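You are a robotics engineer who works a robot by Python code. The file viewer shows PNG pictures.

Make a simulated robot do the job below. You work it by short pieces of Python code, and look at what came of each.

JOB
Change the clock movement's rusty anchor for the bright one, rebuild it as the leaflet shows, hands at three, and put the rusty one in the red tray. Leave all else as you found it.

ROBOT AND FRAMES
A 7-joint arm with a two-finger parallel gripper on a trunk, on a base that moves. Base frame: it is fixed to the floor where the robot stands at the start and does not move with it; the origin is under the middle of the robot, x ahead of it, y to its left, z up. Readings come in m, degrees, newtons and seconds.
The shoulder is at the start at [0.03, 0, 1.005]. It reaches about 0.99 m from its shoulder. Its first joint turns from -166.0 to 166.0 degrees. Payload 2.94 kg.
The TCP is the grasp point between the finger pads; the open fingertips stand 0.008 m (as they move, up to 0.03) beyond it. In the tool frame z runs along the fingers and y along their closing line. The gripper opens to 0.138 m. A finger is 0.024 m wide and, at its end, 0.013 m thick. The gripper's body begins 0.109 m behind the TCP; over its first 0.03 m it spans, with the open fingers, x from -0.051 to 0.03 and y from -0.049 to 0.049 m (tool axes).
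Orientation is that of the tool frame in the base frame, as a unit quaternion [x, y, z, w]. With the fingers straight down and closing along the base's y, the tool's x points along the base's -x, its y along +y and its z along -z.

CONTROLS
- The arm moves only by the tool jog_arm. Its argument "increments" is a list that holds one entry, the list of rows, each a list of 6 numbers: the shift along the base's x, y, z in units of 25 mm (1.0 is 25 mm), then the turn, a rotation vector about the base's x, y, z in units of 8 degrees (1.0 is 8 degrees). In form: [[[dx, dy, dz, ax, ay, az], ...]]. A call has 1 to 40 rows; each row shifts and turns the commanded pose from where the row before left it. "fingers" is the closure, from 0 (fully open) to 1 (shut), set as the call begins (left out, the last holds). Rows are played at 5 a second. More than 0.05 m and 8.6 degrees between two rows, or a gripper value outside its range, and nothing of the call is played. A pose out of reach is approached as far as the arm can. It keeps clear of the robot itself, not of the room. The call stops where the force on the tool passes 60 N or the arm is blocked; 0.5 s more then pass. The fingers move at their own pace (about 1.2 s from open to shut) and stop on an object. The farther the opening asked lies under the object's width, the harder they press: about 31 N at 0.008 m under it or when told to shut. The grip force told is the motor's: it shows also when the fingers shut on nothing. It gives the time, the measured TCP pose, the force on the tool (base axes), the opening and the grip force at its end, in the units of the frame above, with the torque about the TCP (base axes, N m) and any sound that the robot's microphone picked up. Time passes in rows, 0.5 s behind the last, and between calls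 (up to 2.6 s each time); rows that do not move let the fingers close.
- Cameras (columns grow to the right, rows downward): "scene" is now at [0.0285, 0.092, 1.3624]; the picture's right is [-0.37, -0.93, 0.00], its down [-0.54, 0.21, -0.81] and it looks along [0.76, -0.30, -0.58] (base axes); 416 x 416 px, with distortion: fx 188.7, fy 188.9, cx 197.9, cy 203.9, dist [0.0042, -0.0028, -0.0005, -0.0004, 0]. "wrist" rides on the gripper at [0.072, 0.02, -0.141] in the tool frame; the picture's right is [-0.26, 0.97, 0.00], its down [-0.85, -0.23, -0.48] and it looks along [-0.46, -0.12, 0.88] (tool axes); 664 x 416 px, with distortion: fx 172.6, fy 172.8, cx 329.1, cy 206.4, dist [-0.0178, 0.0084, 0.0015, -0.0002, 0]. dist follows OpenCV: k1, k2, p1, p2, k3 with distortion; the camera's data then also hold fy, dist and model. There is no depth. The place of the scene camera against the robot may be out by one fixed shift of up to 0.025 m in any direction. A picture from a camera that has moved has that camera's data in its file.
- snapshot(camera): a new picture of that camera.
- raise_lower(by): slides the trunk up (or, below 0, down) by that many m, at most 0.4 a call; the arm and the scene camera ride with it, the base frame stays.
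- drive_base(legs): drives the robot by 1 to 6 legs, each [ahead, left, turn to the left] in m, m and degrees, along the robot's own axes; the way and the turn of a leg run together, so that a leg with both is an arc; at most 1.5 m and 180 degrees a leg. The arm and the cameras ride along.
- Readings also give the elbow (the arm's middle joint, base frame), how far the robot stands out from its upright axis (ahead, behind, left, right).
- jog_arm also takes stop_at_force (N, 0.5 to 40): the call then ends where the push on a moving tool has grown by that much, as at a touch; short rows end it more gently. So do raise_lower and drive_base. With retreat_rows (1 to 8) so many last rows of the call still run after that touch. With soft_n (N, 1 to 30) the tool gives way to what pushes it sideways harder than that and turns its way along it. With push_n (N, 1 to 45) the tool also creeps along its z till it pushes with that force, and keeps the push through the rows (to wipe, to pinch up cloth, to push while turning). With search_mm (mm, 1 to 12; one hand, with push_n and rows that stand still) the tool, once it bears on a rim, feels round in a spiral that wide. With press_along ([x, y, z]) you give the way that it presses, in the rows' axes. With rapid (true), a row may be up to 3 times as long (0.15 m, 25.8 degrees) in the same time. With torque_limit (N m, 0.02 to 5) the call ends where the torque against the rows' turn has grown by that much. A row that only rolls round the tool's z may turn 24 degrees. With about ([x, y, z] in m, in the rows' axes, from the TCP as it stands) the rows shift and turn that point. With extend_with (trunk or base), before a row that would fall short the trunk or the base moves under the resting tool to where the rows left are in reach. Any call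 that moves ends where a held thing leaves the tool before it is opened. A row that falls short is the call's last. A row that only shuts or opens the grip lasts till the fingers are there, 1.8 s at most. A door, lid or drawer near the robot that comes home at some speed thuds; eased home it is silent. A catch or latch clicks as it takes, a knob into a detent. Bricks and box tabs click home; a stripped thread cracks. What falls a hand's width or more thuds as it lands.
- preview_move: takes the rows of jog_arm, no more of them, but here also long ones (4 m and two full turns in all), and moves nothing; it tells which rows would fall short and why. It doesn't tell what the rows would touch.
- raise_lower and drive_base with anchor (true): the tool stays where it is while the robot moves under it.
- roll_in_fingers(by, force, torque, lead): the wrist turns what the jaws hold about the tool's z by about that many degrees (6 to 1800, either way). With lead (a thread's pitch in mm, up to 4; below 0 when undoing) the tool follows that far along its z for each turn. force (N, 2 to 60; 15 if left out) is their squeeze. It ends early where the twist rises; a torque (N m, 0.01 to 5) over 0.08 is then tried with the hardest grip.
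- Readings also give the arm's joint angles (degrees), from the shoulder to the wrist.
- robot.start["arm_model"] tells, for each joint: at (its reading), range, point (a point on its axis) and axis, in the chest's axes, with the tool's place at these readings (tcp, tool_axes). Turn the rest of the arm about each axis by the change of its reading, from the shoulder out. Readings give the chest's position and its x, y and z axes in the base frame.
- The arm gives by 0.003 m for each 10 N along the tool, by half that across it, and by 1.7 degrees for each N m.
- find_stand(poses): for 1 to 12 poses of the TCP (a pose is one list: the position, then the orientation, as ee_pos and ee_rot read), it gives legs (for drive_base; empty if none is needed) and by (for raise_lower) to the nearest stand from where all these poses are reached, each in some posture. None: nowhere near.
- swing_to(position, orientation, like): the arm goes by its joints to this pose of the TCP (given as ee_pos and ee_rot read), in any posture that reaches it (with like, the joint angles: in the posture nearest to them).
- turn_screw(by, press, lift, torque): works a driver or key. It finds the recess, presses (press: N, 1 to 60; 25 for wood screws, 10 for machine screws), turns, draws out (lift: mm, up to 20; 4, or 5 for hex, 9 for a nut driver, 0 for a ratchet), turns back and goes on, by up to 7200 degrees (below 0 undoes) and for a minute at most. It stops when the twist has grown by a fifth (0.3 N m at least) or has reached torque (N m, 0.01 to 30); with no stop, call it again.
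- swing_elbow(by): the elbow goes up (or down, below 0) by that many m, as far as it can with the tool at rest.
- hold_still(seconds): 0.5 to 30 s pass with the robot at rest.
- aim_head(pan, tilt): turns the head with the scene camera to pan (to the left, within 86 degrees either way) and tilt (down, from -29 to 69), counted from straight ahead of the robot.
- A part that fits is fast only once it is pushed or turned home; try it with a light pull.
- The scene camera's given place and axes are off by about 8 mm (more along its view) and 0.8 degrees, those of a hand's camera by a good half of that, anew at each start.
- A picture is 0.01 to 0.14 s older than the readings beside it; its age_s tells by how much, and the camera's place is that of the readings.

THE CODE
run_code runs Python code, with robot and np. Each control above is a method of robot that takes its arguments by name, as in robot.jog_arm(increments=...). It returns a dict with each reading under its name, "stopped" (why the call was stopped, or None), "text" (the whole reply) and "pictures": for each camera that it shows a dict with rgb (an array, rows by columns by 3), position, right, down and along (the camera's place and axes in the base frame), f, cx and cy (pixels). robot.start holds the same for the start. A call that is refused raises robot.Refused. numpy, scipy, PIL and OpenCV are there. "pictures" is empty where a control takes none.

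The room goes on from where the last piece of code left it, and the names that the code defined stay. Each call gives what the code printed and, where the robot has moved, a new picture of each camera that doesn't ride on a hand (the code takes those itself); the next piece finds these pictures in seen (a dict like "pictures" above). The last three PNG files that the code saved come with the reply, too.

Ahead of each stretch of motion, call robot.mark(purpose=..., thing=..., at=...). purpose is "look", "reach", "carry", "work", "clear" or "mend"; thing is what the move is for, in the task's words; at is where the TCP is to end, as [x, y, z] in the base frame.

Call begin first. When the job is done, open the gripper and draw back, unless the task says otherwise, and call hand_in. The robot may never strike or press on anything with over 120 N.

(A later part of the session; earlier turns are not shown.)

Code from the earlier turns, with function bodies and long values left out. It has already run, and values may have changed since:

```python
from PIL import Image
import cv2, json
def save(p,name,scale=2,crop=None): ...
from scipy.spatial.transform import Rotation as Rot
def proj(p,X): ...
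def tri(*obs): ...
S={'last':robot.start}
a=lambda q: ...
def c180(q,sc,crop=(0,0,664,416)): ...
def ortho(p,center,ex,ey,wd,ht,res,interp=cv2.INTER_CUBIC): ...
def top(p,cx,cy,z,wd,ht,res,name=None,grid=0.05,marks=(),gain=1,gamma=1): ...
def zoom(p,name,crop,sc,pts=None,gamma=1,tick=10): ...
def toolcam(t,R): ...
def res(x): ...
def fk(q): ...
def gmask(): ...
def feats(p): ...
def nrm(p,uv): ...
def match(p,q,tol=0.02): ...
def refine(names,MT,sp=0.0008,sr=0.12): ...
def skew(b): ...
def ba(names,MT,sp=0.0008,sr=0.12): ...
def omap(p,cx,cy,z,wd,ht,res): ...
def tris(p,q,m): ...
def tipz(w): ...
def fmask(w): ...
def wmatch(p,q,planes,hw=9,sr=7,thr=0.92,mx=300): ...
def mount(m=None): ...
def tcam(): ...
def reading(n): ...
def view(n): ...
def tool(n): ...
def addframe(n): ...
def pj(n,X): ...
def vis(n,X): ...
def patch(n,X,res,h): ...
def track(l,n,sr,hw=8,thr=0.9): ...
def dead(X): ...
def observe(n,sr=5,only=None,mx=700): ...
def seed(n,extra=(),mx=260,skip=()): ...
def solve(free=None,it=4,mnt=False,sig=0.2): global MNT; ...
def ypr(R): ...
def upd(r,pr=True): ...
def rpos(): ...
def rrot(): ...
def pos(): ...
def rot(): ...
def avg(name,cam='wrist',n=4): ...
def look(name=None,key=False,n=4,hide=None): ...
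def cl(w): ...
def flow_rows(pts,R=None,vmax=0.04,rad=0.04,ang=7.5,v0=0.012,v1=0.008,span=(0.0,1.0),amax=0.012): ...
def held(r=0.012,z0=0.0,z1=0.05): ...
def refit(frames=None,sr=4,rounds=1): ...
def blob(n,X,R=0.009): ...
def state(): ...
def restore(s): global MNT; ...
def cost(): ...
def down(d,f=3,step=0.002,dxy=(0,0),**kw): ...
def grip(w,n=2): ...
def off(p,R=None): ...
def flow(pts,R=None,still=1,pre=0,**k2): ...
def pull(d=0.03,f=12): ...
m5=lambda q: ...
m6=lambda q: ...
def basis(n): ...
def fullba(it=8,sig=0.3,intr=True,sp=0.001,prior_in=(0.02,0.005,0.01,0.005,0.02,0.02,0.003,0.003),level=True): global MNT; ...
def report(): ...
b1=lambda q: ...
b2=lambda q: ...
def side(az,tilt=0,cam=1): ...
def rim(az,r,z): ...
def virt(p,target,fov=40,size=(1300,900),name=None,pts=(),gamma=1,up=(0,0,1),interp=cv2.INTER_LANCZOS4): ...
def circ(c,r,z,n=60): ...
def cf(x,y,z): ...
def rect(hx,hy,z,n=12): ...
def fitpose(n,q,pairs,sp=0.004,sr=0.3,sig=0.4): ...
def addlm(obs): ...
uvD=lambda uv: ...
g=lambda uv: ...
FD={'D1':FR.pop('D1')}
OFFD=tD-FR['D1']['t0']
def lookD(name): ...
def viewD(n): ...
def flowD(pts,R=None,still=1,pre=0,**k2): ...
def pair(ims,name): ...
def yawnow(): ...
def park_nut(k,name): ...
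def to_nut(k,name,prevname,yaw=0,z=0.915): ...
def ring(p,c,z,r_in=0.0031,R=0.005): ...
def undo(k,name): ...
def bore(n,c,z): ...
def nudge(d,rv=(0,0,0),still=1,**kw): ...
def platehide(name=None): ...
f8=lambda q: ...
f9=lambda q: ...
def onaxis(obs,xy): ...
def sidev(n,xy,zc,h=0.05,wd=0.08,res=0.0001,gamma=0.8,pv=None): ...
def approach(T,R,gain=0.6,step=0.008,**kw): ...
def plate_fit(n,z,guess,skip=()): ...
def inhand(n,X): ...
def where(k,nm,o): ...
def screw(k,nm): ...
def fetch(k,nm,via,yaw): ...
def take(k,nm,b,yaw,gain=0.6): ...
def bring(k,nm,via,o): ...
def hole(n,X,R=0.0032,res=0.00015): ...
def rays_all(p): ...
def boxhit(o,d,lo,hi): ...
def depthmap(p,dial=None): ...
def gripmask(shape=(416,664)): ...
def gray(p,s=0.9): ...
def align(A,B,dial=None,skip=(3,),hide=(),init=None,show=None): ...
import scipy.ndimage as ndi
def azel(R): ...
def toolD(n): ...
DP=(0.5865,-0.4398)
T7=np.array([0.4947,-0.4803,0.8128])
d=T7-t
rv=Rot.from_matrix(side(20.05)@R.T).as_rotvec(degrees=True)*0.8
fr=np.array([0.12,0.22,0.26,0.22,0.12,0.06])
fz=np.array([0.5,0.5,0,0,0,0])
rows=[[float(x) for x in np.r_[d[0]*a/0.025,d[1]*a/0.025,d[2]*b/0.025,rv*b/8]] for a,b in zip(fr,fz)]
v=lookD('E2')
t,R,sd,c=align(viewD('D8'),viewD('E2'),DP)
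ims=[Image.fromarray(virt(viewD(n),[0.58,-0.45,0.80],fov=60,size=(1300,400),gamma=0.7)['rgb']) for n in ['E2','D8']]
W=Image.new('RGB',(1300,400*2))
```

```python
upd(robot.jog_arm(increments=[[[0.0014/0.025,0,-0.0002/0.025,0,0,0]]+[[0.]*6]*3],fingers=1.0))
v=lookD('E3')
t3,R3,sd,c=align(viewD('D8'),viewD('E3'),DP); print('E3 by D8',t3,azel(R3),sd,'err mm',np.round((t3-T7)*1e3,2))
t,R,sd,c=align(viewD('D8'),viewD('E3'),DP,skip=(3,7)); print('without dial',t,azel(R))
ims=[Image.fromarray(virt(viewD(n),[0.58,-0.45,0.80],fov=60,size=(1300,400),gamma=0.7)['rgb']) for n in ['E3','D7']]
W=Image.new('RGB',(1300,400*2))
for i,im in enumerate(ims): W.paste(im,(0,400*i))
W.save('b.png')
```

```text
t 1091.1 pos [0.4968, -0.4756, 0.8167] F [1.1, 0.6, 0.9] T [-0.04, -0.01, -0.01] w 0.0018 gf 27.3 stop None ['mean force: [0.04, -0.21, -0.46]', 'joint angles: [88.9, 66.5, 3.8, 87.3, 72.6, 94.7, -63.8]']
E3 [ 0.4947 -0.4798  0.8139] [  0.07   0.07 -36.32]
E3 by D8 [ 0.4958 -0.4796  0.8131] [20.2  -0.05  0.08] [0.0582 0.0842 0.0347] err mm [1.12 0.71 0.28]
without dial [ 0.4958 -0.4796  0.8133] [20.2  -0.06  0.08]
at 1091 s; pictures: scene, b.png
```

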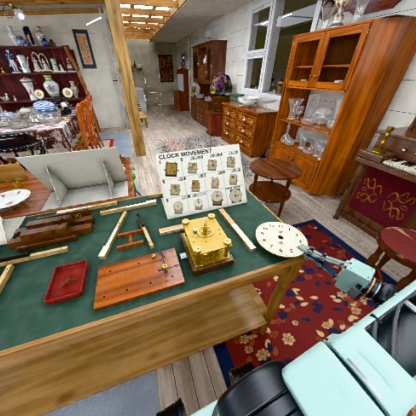

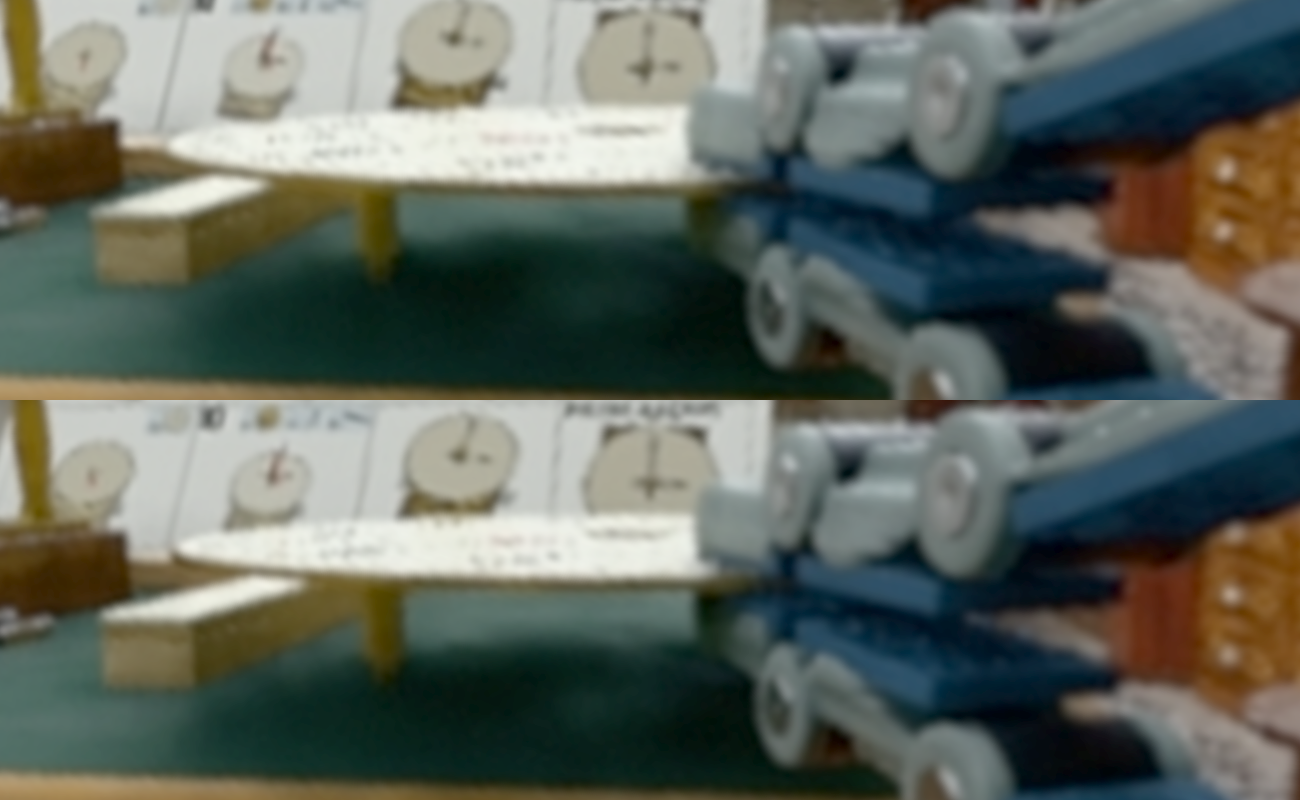

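```python
for a,b in [('D3','D2'),('D3','D4'),('D4','D5')]:
    hd=[[(285,85),(330,85),(350,200),(300,200)]] if b!='D2' else []
    t,R,sd,c=align(viewD(a),viewD(b),hide=hd); print(b,'by',a,t,azel(R),'reading',toolD(b)[0],azel(toolD(b)[1]))
S.pop('est',None)
u=np.array([np.cos(np.radians(56.6)),np.sin(np.radians(56.6)),0]); w=np.array([-u[1],u[0],0])
GOFF=0.00128*u+0.00028*w
T5=np.array([0.6156,-0.2426,0.9460])+GOFF-OFFD; print(T5)
p=pos()
rows=flow_rows([[p[0],p[1],0.992],[T5[0],T5[1],0.998],T5],side(56.75,-1.0),rad=0.07,span=(0.25,0.8),v0=0.004,v1=0.003,amax=0.006,vmax=0.03)
print(len(rows))
# level the dial already in the first rows of the lift
ax=np.array([np.sin(np.radians(20)),-np.cos(np.radians(20)),0])
R=rot(); q=p.copy()
for wv in rows:
    q=q+np.array(wv[:3])*0.025; R=Rot.from_rotvec(np.array(wv[3:])*8,degrees=True).as_matrix()@R
    print(np.round(q,3),azel(R),'centre',np.round(q+R[:,2]*0.101,3))
print(robot.preview_move(increments=[rows])['text'])
```

```text
D2 by D3 [ 0.6161 -0.2432  0.8974] [56.61 -0.31 -0.11] reading [ 0.6148 -0.2427  0.8982] [56.54 -0.29 -0.19]
D4 by D3 [ 0.6163 -0.2427  0.9117] [56.63 -0.73 -0.23] reading [ 0.6161 -0.2425  0.9118] [56.57 -0.66 -0.26]
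D5 by D4 [ 0.6152 -0.2437  0.9464] [56.5   1.13 -0.05] reading [ 0.6152 -0.2428  0.9444] [56.56  1.09  0.09]
[ 0.6185 -0.2369  0.9498]
20
[ 0.497 -0.476  0.821] [20.17  0.02  0.11] centre [ 0.592 -0.441  0.821]
[ 0.497 -0.476  0.831] [20.17  0.02  0.11] centre [ 0.592 -0.441  0.831]
[ 0.497 -0.476  0.846] [20.17  0.02  0.11] centre [ 0.592 -0.441  0.846]
[ 0.497 -0.476  0.868] [20.17  0.02  0.11] centre [ 0.592 -0.441  0.868]
[ 0.497 -0.476  0.896] [20.17  0.02  0.11] centre [ 0.592 -0.441  0.896]
[ 0.497 -0.475  0.925] [23.49  0.11  0.13] centre [ 0.589 -0.435  0.926]
[ 0.499 -0.471  0.954] [26.82  0.2   0.14] centre [ 0.589 -0.426  0.955]
[ 0.507 -0.456  0.979] [30.14  0.29  0.14] centre [ 0.594 -0.406  0.979]
[ 0.519 -0.433  0.991] [33.47  0.38  0.15] centre [ 0.603 -0.377  0.992]
[ 0.532 -0.406  0.994] [36.8   0.47  0.14] centre [ 0.613 -0.346  0.995]
[ 0.545 -0.38   0.994] [40.12  0.56  0.13] centre [ 0.623 -0.315  0.995]
[ 0.559 -0.354  0.995] [43.45  0.65  0.11] centre [ 0.632 -0.284  0.996]
[ 0.572 -0.327  0.996] [46.77  0.74  0.09] centre [ 0.642 -0.254  0.997]
[ 0.586 -0.301  0.996] [50.1   0.83  0.07] centre [ 0.651 -0.223  0.998]
[ 0.599 -0.275  0.996] [53.42  0.92  0.04] centre [ 0.659 -0.193  0.997]
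[ 0.611 -0.251  0.99 ] [56.75  1.   -0.  ] centre [ 0.666 -0.167  0.992]
[ 0.618 -0.238  0.976] [56.75  1.   -0.  ] centre [ 0.673 -0.154  0.978]
[ 0.618 -0.237  0.962] [56.75  1.   -0.  ] centre [ 0.674 -0.152  0.963]
[ 0.618 -0.237  0.953] [56.75  1.   -0.  ] centre [ 0.674 -0.152  0.955]
[ 0.618 -0.237  0.95 ] [56.75  1.   -0.  ] centre [ 0.674 -0.152  0.952]
every row is in reach
at 1091 s; pictures: scene
```

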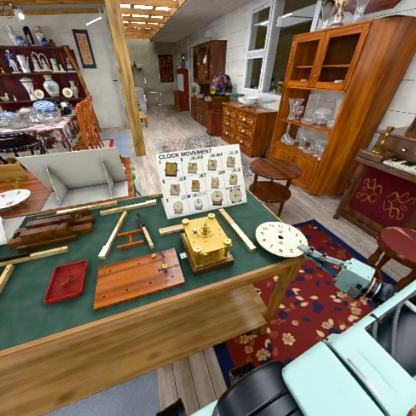

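```python
robot.mark(purpose='carry',thing='dial',at=[0.6185,-0.2375,0.902])
rows=flow_rows([[p[0],p[1],0.992],[T5[0],T5[1],0.998],T5],side(56.75,-1.6),rad=0.07,span=(0.2,0.8),v0=0.004,v1=0.003,amax=0.006,vmax=0.03)
upd(robot.jog_arm(increments=[rows+[[0.]*6]*2]))
print(S['last']['text'])
v=lookD('E4')
HD=[[(285,85),(330,85),(350,200),(300,200)]]
t4,R4,sd,c=align(viewD('D5'),viewD('E4'),hide=HD,show='c.png'); print('E4 by D5',t4,azel(R4),sd,'D5',toolD('D5')[0],azel(toolD('D5')[1]))
def strip(names,target,name,fov=60,h=430):
    ims=[Image.fromarray(virt(viewD(n),target,fov=fov,size=(1300,h),gamma=0.7)['rgb']) for n in names]
    W=Image.new('RGB',(1300,h*len(ims)))
    for i,im in enumerate(ims): W.paste(im,(0,h*i))
    W.save(name)
strip(['E4','D5'],[0.66,-0.16,0.91],'b.png',h=520)
```

```text
t 1095.6 pos [0.6173, -0.2366, 0.9502] F [0.5, -0.3, -3.4] T [-0.28, 0.17, 0.0] w 0.0018 gf 27.0 stop None ['mean force: [0.1, 0.18, -3.45]', 'joint angles: [72.1, 48.7, 18.2, 101.8, 61.4, 94.0, -56.8]']
time: 1095.6
ee_pos: [0.6173, -0.2366, 0.9502]
ee_rot: [0.199, 0.67, 0.685, 0.208]
contact_force: [0.5, -0.3, -3.4]
mean force: [0.1, 0.18, -3.45]
torque: [-0.28, 0.17, 0.0]
grip_width: 0.0018
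finger_force: 27.0
joint angles: [72.1, 48.7, 18.2, 101.8, 61.4, 94.0, -56.8]
elbow: [0.3059, -0.3162, 1.2164]
joints allow a turn about the tool's z of: [230.0, -190.0]
trunk travel left (down, up): [-0.225, 0.229]
robot x, y, heading: [0.175, -0.0385, 0.0]
stands out: [0.467, 0.283, 0.283, 0.478]
chest position: [0.1777, -0.0408, 1.0062]
chest axes: [[1.0, -0.0016, -0.0003], [0.0016, 1.0, 0.0], [0.0003, -0.0001, 1.0]]
head pan, tilt: [-21.6, 35.4]
E4 [ 0.6156 -0.2419  0.9464] [ 0.92 -1.03  0.01]
E4 by D5 [ 0.6173 -0.2408  0.9454] [56.62  1.37 -0.29] [0.03   0.0417 0.0529] D5 [ 0.6152 -0.2428  0.9444] [56.56  1.09  0.09]
at 1096 s; pictures: scene, c.png, b.png
```

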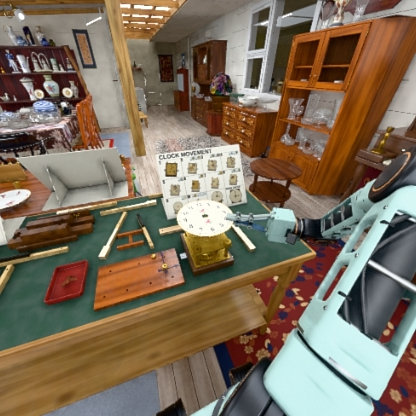

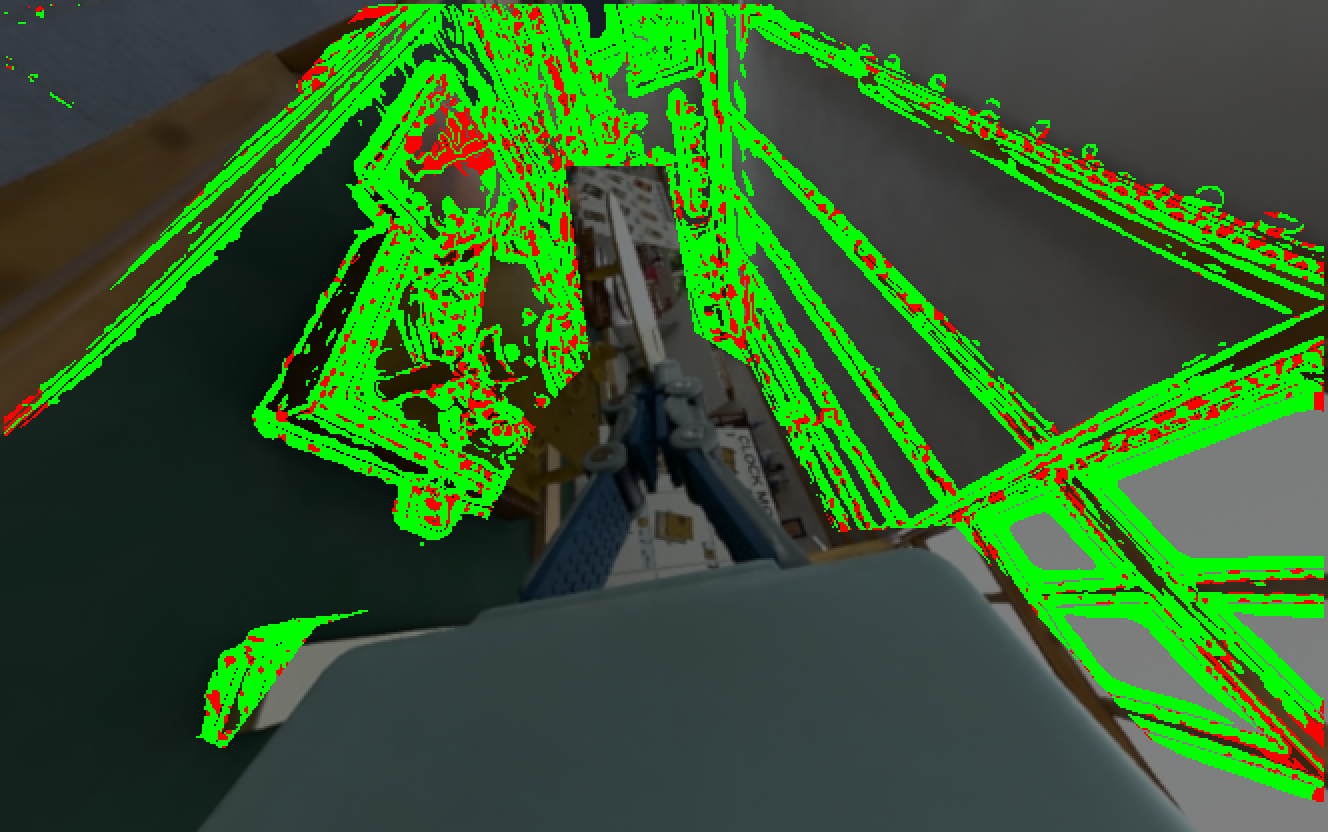

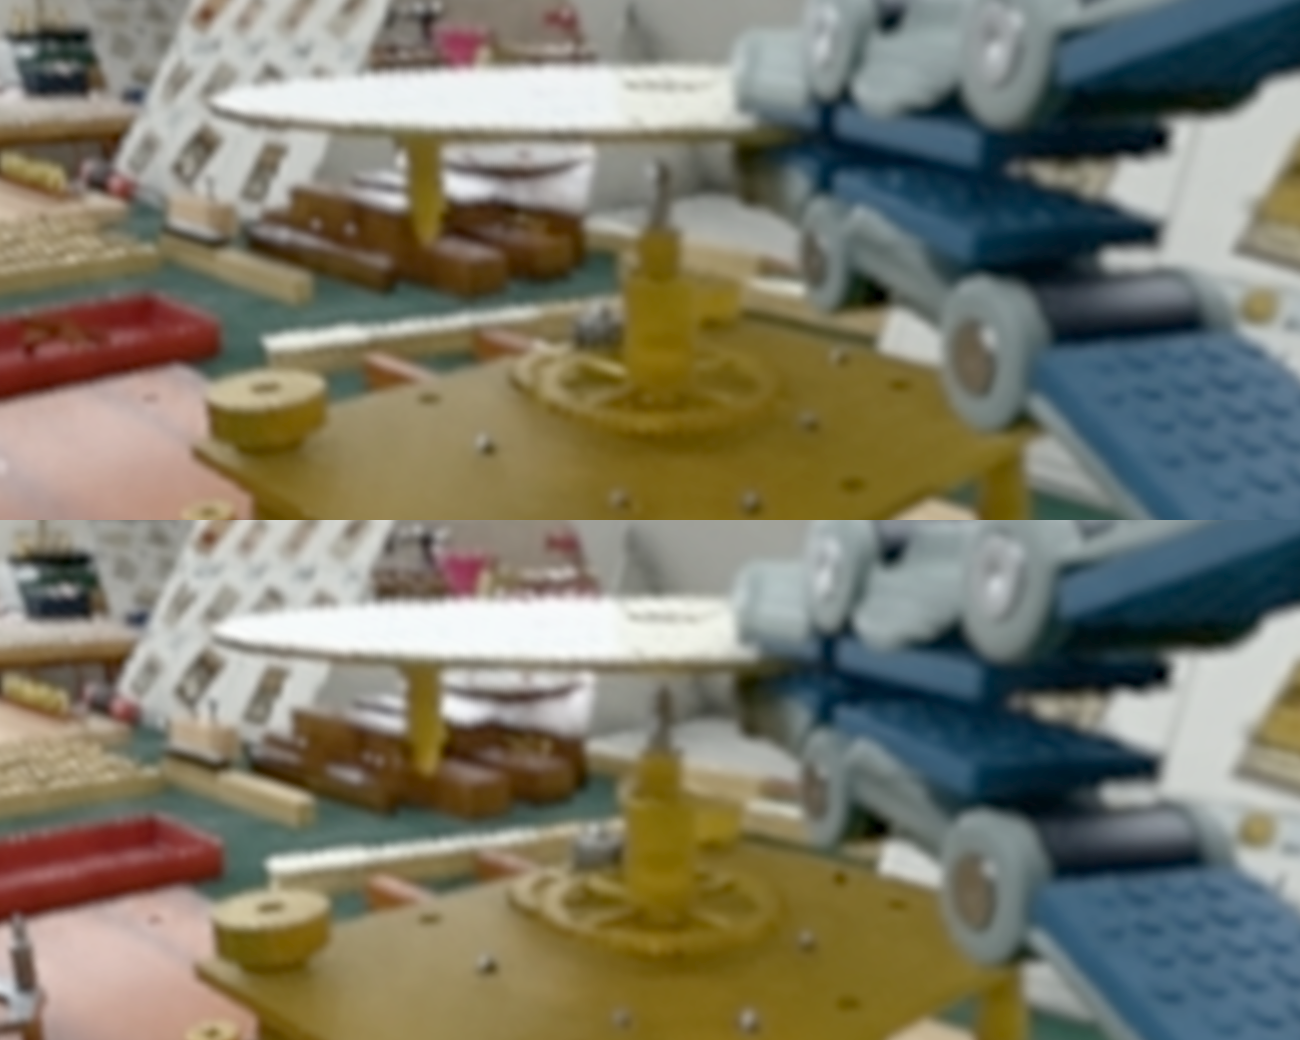

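```python
dl=0.0009*w
fz=np.array([0.004,0.007,0.008,0.007,0.005,0.003])
rows=[[float(x) for x in np.r_[(dl[:2]/0.025 if i==0 else [0,0]),-z/0.025,0,0,(0.22/8 if i==0 else 0)]] for i,z in enumerate(fz)]
upd(robot.jog_arm(increments=[rows+[[0.]*6]],stop_at_force=2.5))
v=lookD('E5')
t5,R5,sd,c=align(viewD('D4'),viewD('E5'),hide=HD); print('E5 by D4',t5,azel(R5),sd,'D4',toolD('D4')[0],azel(toolD('D4')[1]))
e=t5+[0.0002,-0.0002,0]-(np.array([0.616,-0.2424,0.8985])+GOFF); print('along',e@u*1e3,'lat',e@w*1e3,'z',e[2]*1e3)
strip(['E5','D4'],[0.66,-0.15,0.89],'b.png',fov=45,h=520)
```

```text
t 1097.4 pos [0.62, -0.2359, 0.9183] F [-1.4, 0.0, -3.5] T [-0.25, 0.16, 0.0] w 0.0018 gf 27.7 stop None ['joint angles: [71.6, 53.0, 17.5, 100.8, 60.3, 92.7, -59.7]']
E5 [ 0.616  -0.2409  0.9138] [ 1.03 -1.07  0.05]
E5 by D4 [ 0.6176 -0.2406  0.9136] [56.6   1.45 -0.35] [0.0311 0.0629 0.059 ] D4 [ 0.6161 -0.2425  0.9118] [56.57 -0.66 -0.26]
along 1.024973439496223 lat -0.9243616645863986 z 15.053461133279878
at 1097 s; pictures: scene, b.png
```

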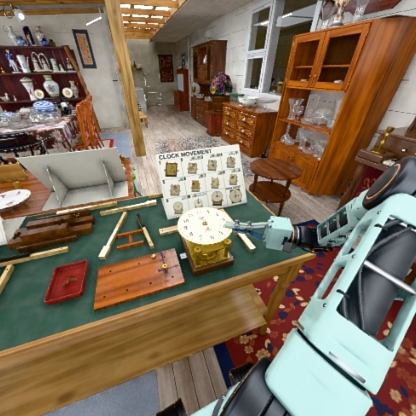

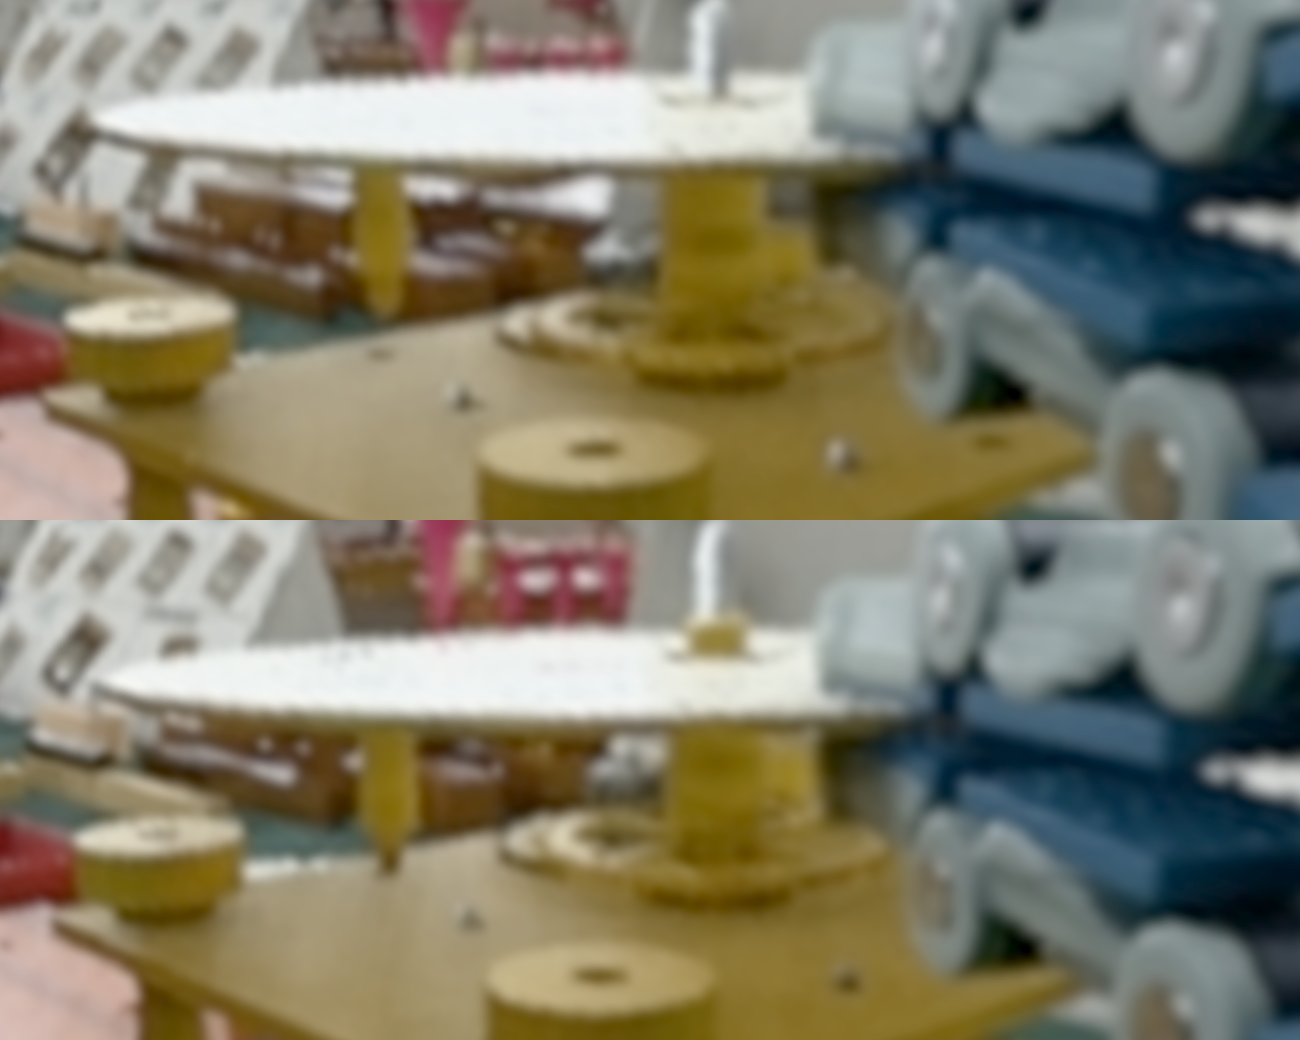

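```python
dl=0.0008*w-0.0007*u
fz=np.array([0.001,0.0015,0.0015]+[0.002]*6)
rows=[[float(x) for x in np.r_[(dl[:2]/0.025 if i==0 else [0,0]),-z/0.025,0,0,(0.12/8 if i==0 else 0)]] for i,z in enumerate(fz)]
upd(robot.jog_arm(increments=[rows+[[0.]*6]],stop_at_force=3.0))
v=lookD('E6')
t6,R6,sd,c=align(viewD('D3'),viewD('E6'),hide=HD); print('E6 by D3',t6,azel(R6),sd,'D3',toolD('D3')[0],azel(toolD('D3')[1]))
e=t6-(np.array([0.616,-0.2424,0.8985])+GOFF); print('along',e@u*1e3,'lat',e@w*1e3,'z',e[2]*1e3)
strip(['E6','D3'],[0.66,-0.15,0.89],'b.png',fov=45,h=520)
```

```text
t 1099.3 pos [0.6185, -0.2361, 0.9096] F [-0.1, -1.2, -2.2] T [-0.31, 0.15, -0.03] w 0.0018 gf 27.4 stop stopped in row 7: the force on the tool changed by as much as was asked; the commanded pose now lies on the row's line, as far along as the tool got ['joint angles: [71.4, 54.2, 17.3, 100.2, 59.9, 92.7, -60.0]', "stopped in row 7: the force on the tool changed by as much as was asked; the commanded pose now lies on the row's line, as far along as the tool got"]
E6 [ 0.6158 -0.2405  0.9055] [ 1.36 -0.9   0.33]
E6 by D3 [ 0.6175 -0.2407  0.9048] [56.93  1.52  0.02] [0.031  0.068  0.0628] D3 [ 0.616  -0.2424  0.8985] [56.81 -0.02 -0.28]
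along 0.9766331741758308 lat -0.627659557319506 z 6.2803168218897865
at 1099 s; pictures: scene, b.png
```

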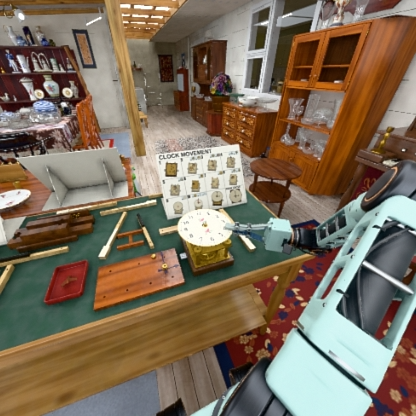

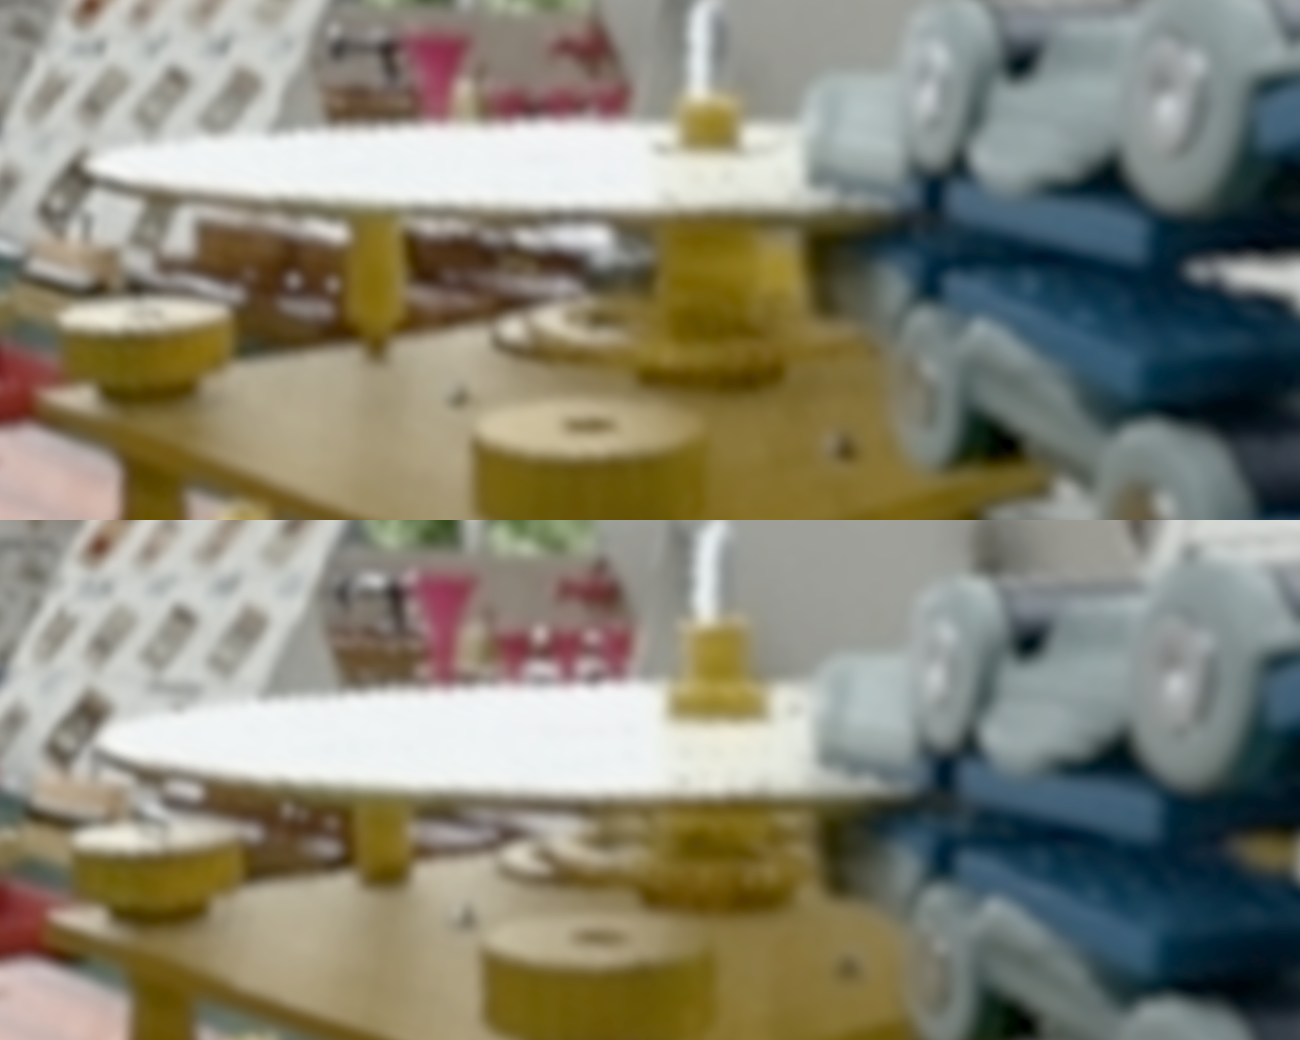

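```python
dl=0.0005*w-0.0011*u
upd(robot.jog_arm(increments=[[[float(x) for x in np.r_[dl[:2]/0.025,0.0004/0.025,0,0,0]],[0.]*6]]))
v=lookD('E7')
t6,R6,sd,c=align(viewD('D3'),viewD('E7'),hide=HD); print('E7 by D3',t6,azel(R6),sd)
e=t6-(np.array([0.616,-0.2424,0.8985])+GOFF); print('along',e@u*1e3,'lat',e@w*1e3,'z',e[2]*1e3)
strip(['E7','E6'],[0.66,-0.15,0.89],'b.png',fov=45,h=520)
```

```text
t 1099.9 pos [0.616, -0.2366, 0.909] F [0.1, -0.4, -2.2] T [-0.28, 0.13, -0.01] w 0.0018 gf 27.3 stop None ['joint angles: [71.6, 54.1, 17.2, 100.2, 59.7, 92.9, -60.0]']
E7 [ 0.6138 -0.2412  0.9056] [ 1.31 -0.88  0.34]
E7 by D3 [ 0.6161 -0.2413  0.9049] [56.99  1.51  0.01] [0.0308 0.0689 0.0634]
along -0.2958884275815564 lat 0.1918651316989486 z 6.42978242508363
at 1100 s; pictures: scene, b.png
```

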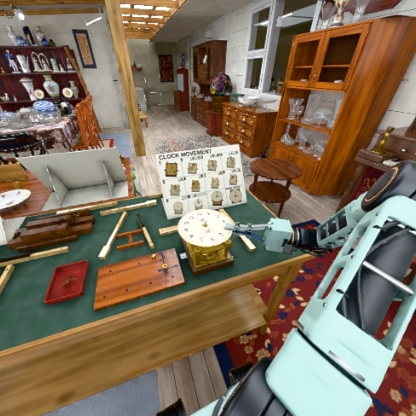

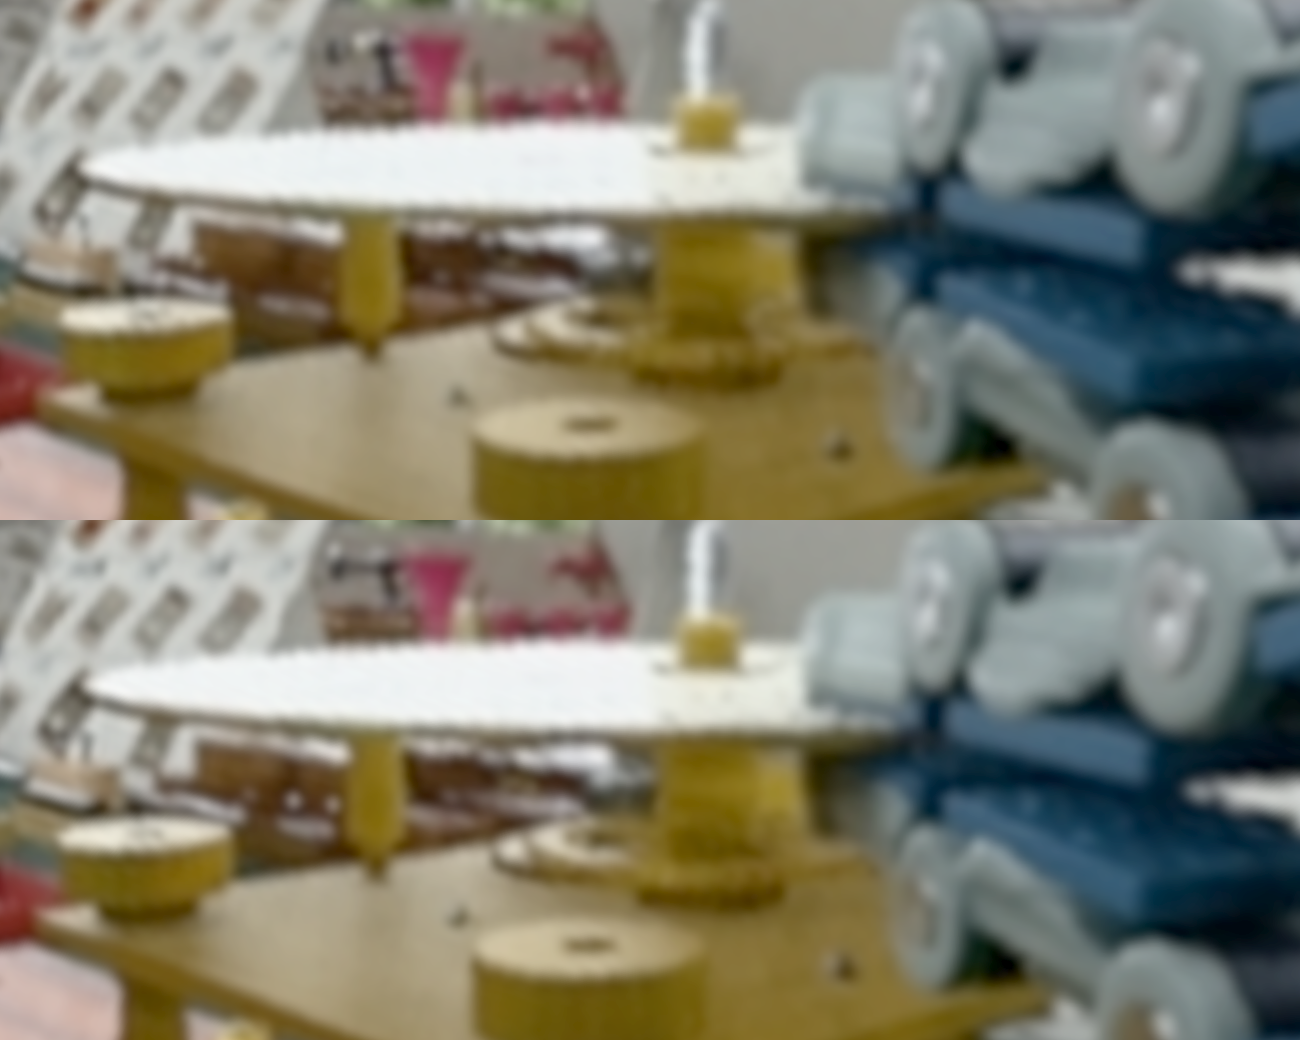

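```python
rows=[[0,0,-0.001/0.025,0,0,-0.15/8]]+[[0,0,-0.0012/0.025,0,0,0]]*6
upd(robot.jog_arm(increments=[rows+[[0.]*6]],stop_at_force=4.0))
v=lookD('E8')
t6,R6,sd,c=align(viewD('D3'),viewD('E8'),hide=HD); print('E8 by D3',t6,azel(R6),sd)
e=t6-(np.array([0.616,-0.2424,0.8985])+GOFF); print('along',e@u*1e3,'lat',e@w*1e3,'z',e[2]*1e3)
strip(['E8','D3'],[0.66,-0.15,0.89],'b.png',fov=45,h=520)
```

```text
t 1101.3 pos [0.6167, -0.2358, 0.907] F [0.5, -0.2, -3.7] T [-0.27, 0.15, -0.01] w 0.0018 gf 27.6 stop stopped in row 5: the force on the tool changed by as much as was asked; the commanded pose now lies on the row's line, as far along as the tool got ['joint angles: [71.6, 54.5, 17.3, 100.3, 59.9, 92.8, -60.5]', "stopped in row 5: the force on the tool changed by as much as was asked; the commanded pose now lies on the row's line, as far along as the tool got"]
E8 [ 0.6139 -0.2406  0.9048] [ 1.53 -1.33  0.16]
E8 by D3 [ 0.6161 -0.2415  0.9033] [56.74  1.88 -0.19] [0.0302 0.065  0.0567]
along -0.48505994949018083 lat 0.14917688185675784 z 4.835582929355264
at 1101 s; pictures: scene, b.png
```

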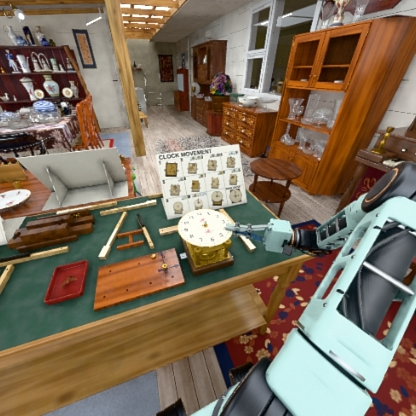

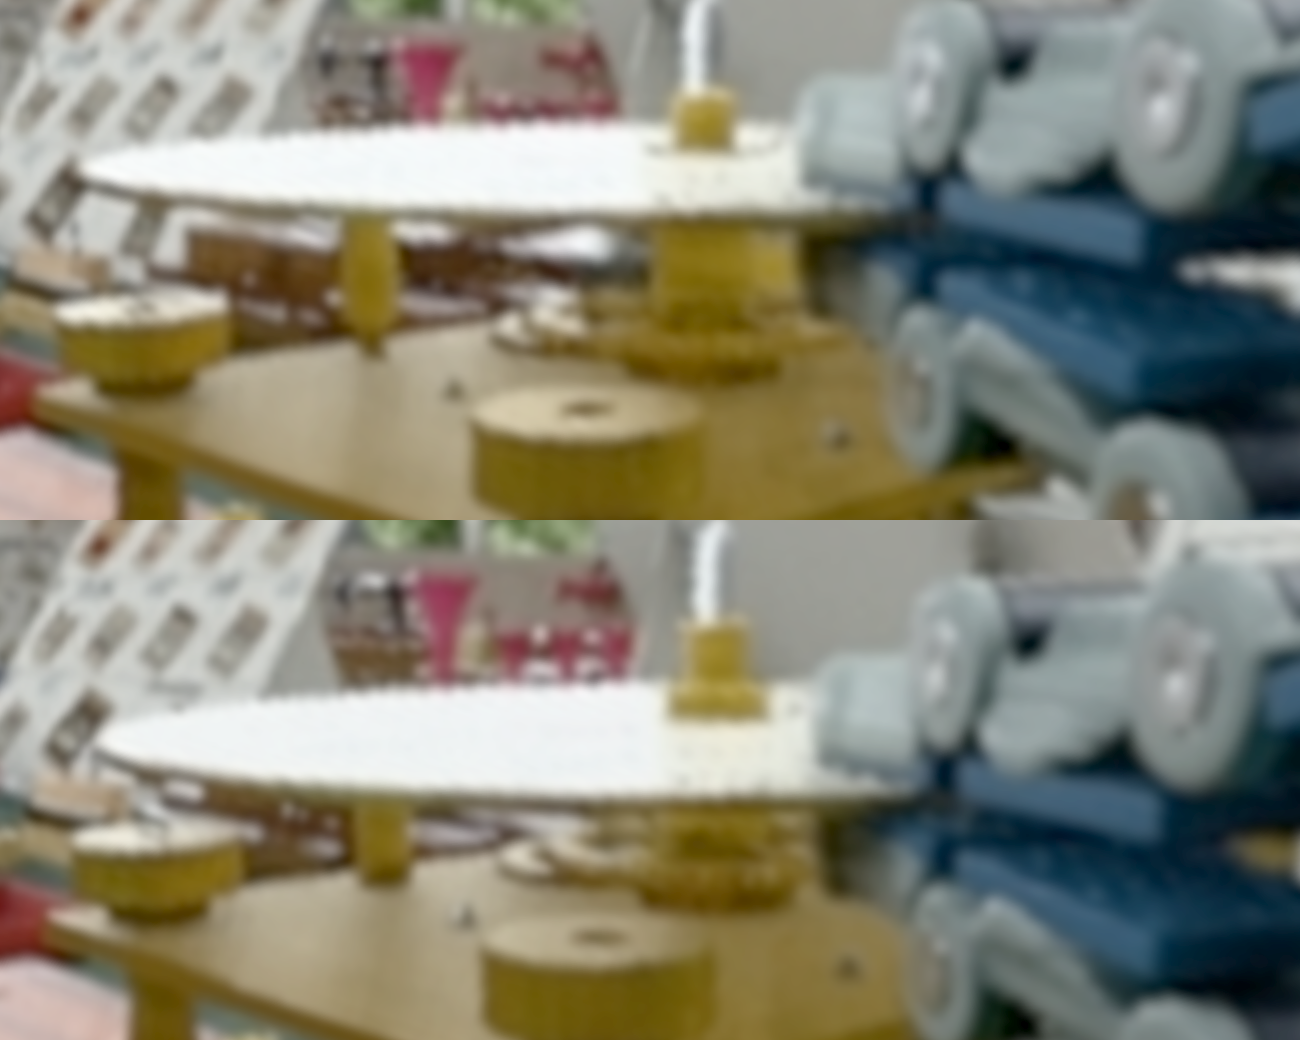

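```python
rvl=-0.9*np.array([np.sin(np.radians(56.7)),-np.cos(np.radians(56.7)),0])
print(azel(Rot.from_rotvec(rvl,degrees=True).as_matrix()@R6))
rows=[[float(x) for x in np.r_[0.0002*u[:2]/0.025,-0.0006/0.025,rvl/2/8]]]*2+[[0,0,-0.001/0.025,0,0,0]]*5
upd(robot.jog_arm(increments=[rows+[[0.]*6]],stop_at_force=9.0,soft_n=2.0))
v=lookD('E9')
t6,R6,sd,c=align(viewD('D3'),viewD('E9'),hide=HD); print('E9 by D3',t6,azel(R6),sd)
e=t6-(np.array([0.616,-0.2424,0.8985])+GOFF); print('along',e@u*1e3,'lat',e@w*1e3,'z',e[2]*1e3)
strip(['E9','D3'],[0.66,-0.15,0.89],'b.png',fov=45,h=520)
```

```text
[56.74  0.98 -0.19]
t 1103.0 pos [0.6172, -0.2393, 0.9019] F [0.6, -1.7, -2.0] T [-0.15, 0.16, 0.06] w 0.0018 gf 27.5 stop None ['joint angles: [71.4, 55.0, 17.1, 99.8, 59.6, 92.4, -60.6]']
E9 [ 0.6147 -0.2428  0.8986] [ 1.13 -0.95  0.21]
E9 by D3 [ 0.6167 -0.2422  0.898 ] [56.82  1.4  -0.16] [0.0299 0.0658 0.0594]
along -0.6987390355756714 lat -0.7261641079536295 z -0.5279168607065232
at 1103 s; pictures: scene, b.png
```

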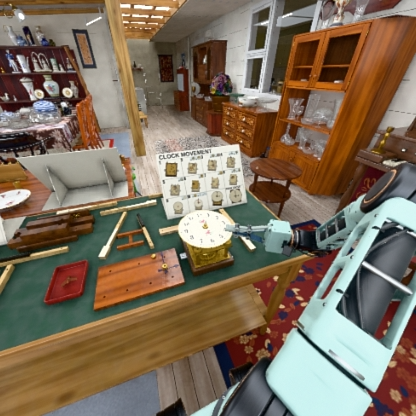

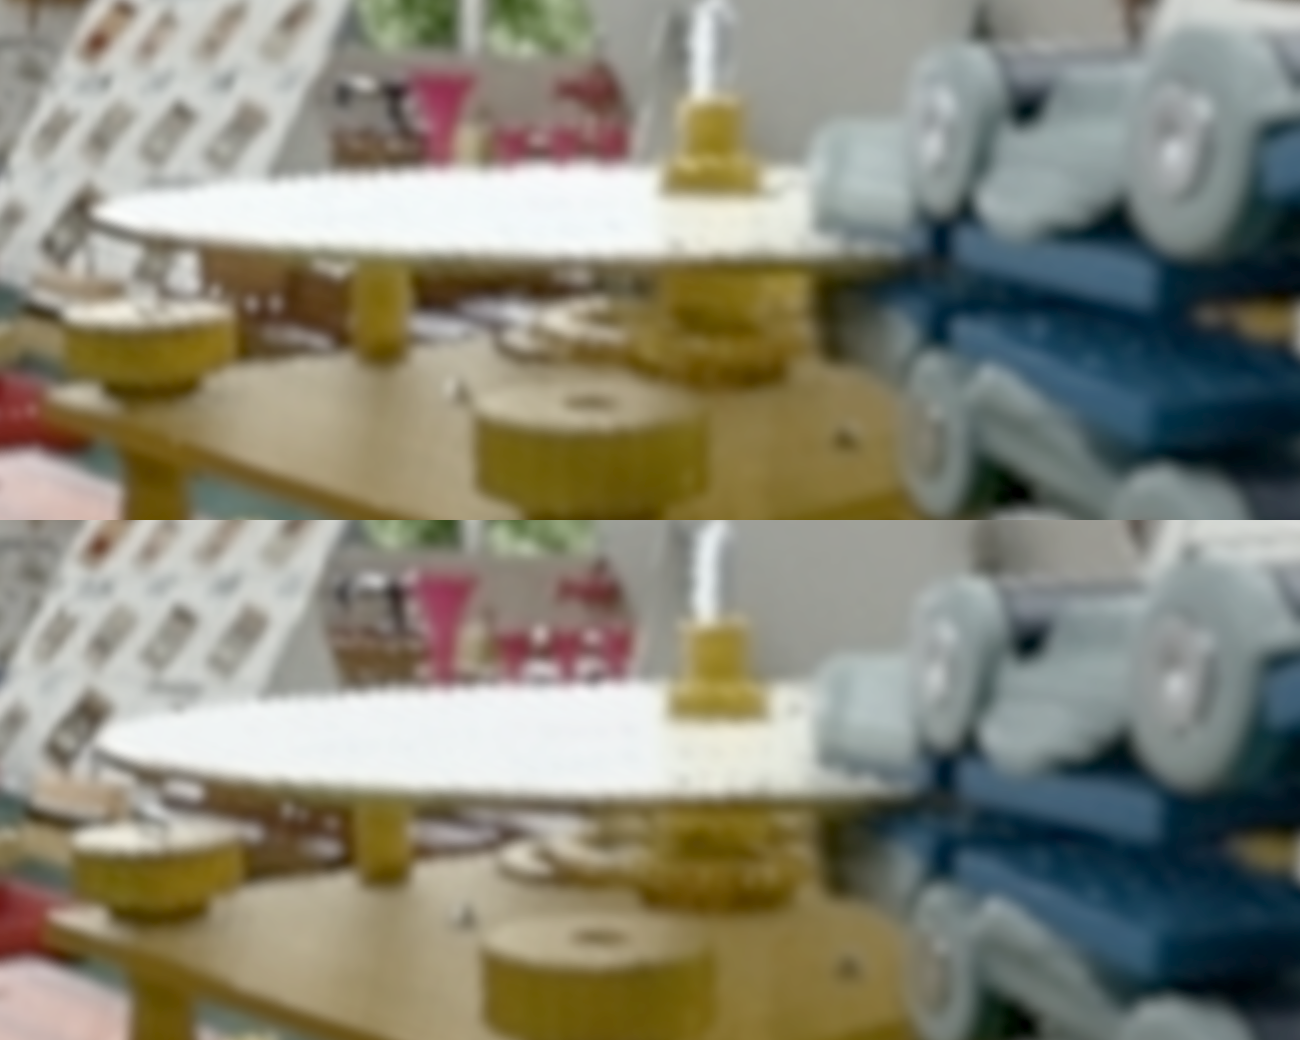

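```python
p=rpos(); robot.mark(purpose='clear',thing='dial',at=[float(x) for x in p-0.05*u])
rvl=-1.3*np.array([np.sin(np.radians(56.7)),-np.cos(np.radians(56.7)),0])
rows=[[float(x) for x in np.r_[0,0,0.0002/0.025,rvl/2/8]]]*2+[[0.]*6]+[[float(x) for x in np.r_[-d*u/0.025,0,0,0]] for d in (0.005,0.011,0.014,0.012,0.007)]
upd(robot.jog_arm(increments=[rows],fingers=cl(0.02)))
v=lookD('E10')
t6,R6,sd,c=align(viewD('D1'),viewD('E10')); print('E10 by D1',t6,azel(R6),sd,toolD('D1')[0])
f=FD['E10']; tm,Rm=mount(); f['R']=R6@Rm; f['t']=t6+R6@tm
strip(['E10','D1'],[0.66,-0.15,0.89],'b.png',fov=45,h=520)
```

```text
t 1105.2 pos [0.5892, -0.2778, 0.9023] F [0.2, 0.8, 0.1] T [0.0, 0.01, -0.03] w 0.02 gf 0.0 stop None ['joint angles: [74.2, 55.7, 14.9, 95.1, 56.1, 96.7, -58.7]']
E10 [ 0.5867 -0.2825  0.8986] [-0.07 -0.36  0.2 ]
E10 by D1 [ 0.5885 -0.282   0.8974] [56.68  0.01 -0.04] [0.0358 0.0761 0.0653] [ 0.587  -0.281   0.8952]
at 1105 s; pictures: scene, b.png
```

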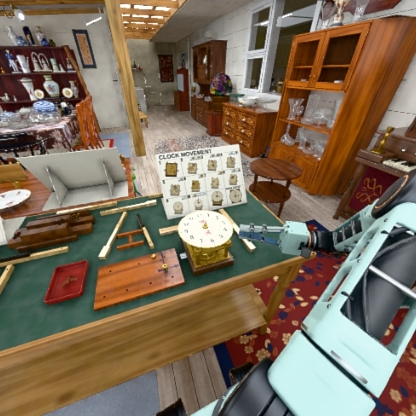

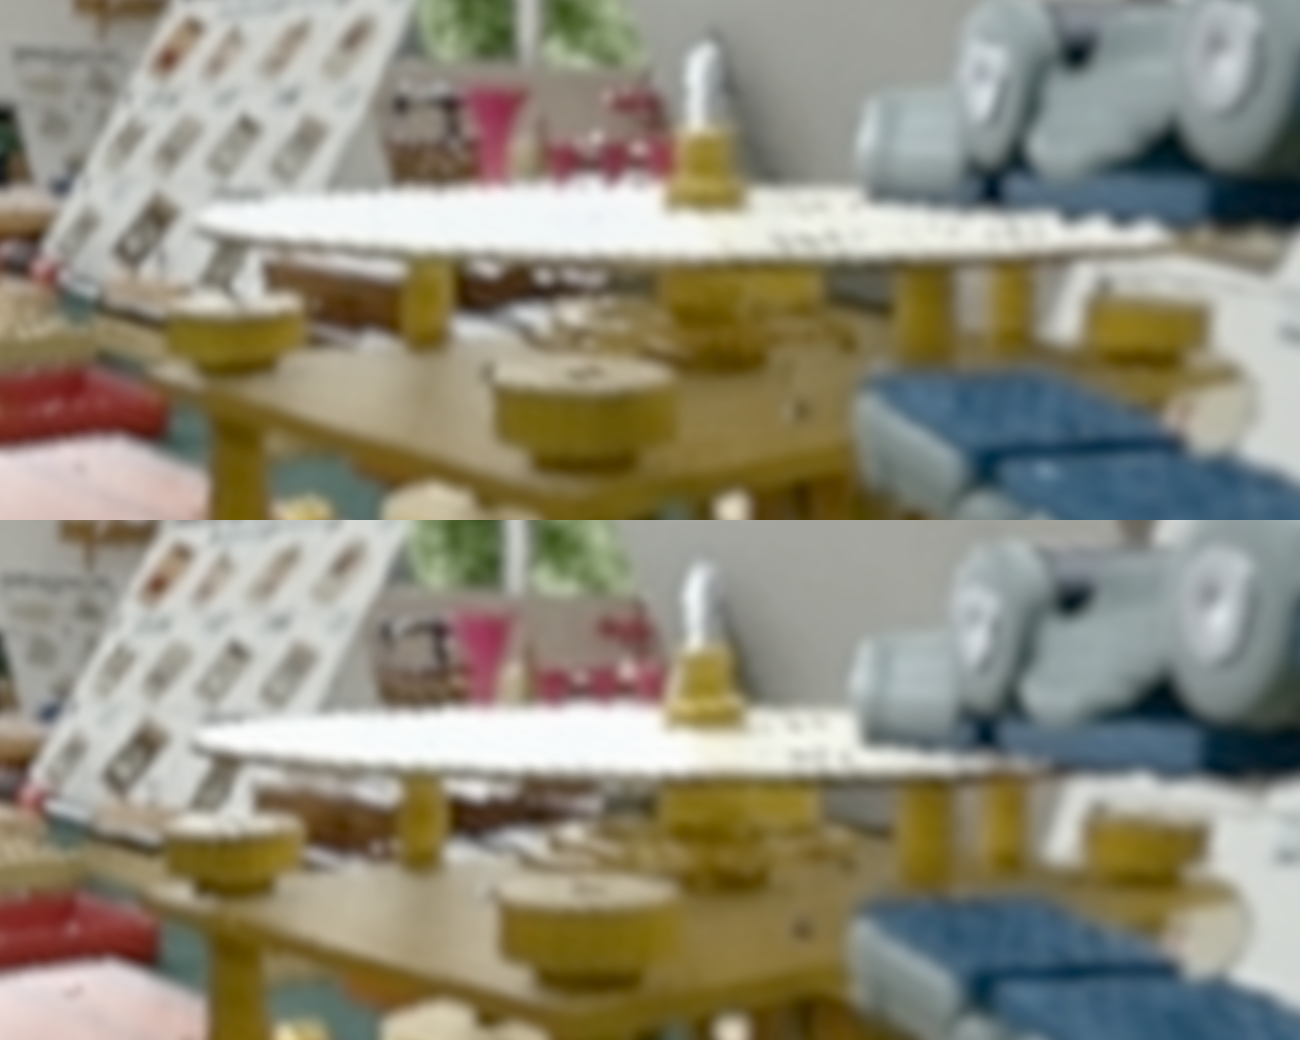

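```python
pair([sidev(n,[0.6375,0.0085],0.80,h=0.022,wd=0.05,res=0.0001) for n in ['U1','W1','T1']],'a.png')
pair([top(view(n),0.66,0.0,z,0.13,0.15,0.0002,None,grid=0.02) for n,z in [('X1',0.7915),('X1',0.801)]],'b.png')
pair([zoom(view(n),None,(270,130,390,250),5) for n in ['M1','M2','M5']],'c.png')
```

```text
at 1105 s; pictures: a.png, b.png, c.png
```

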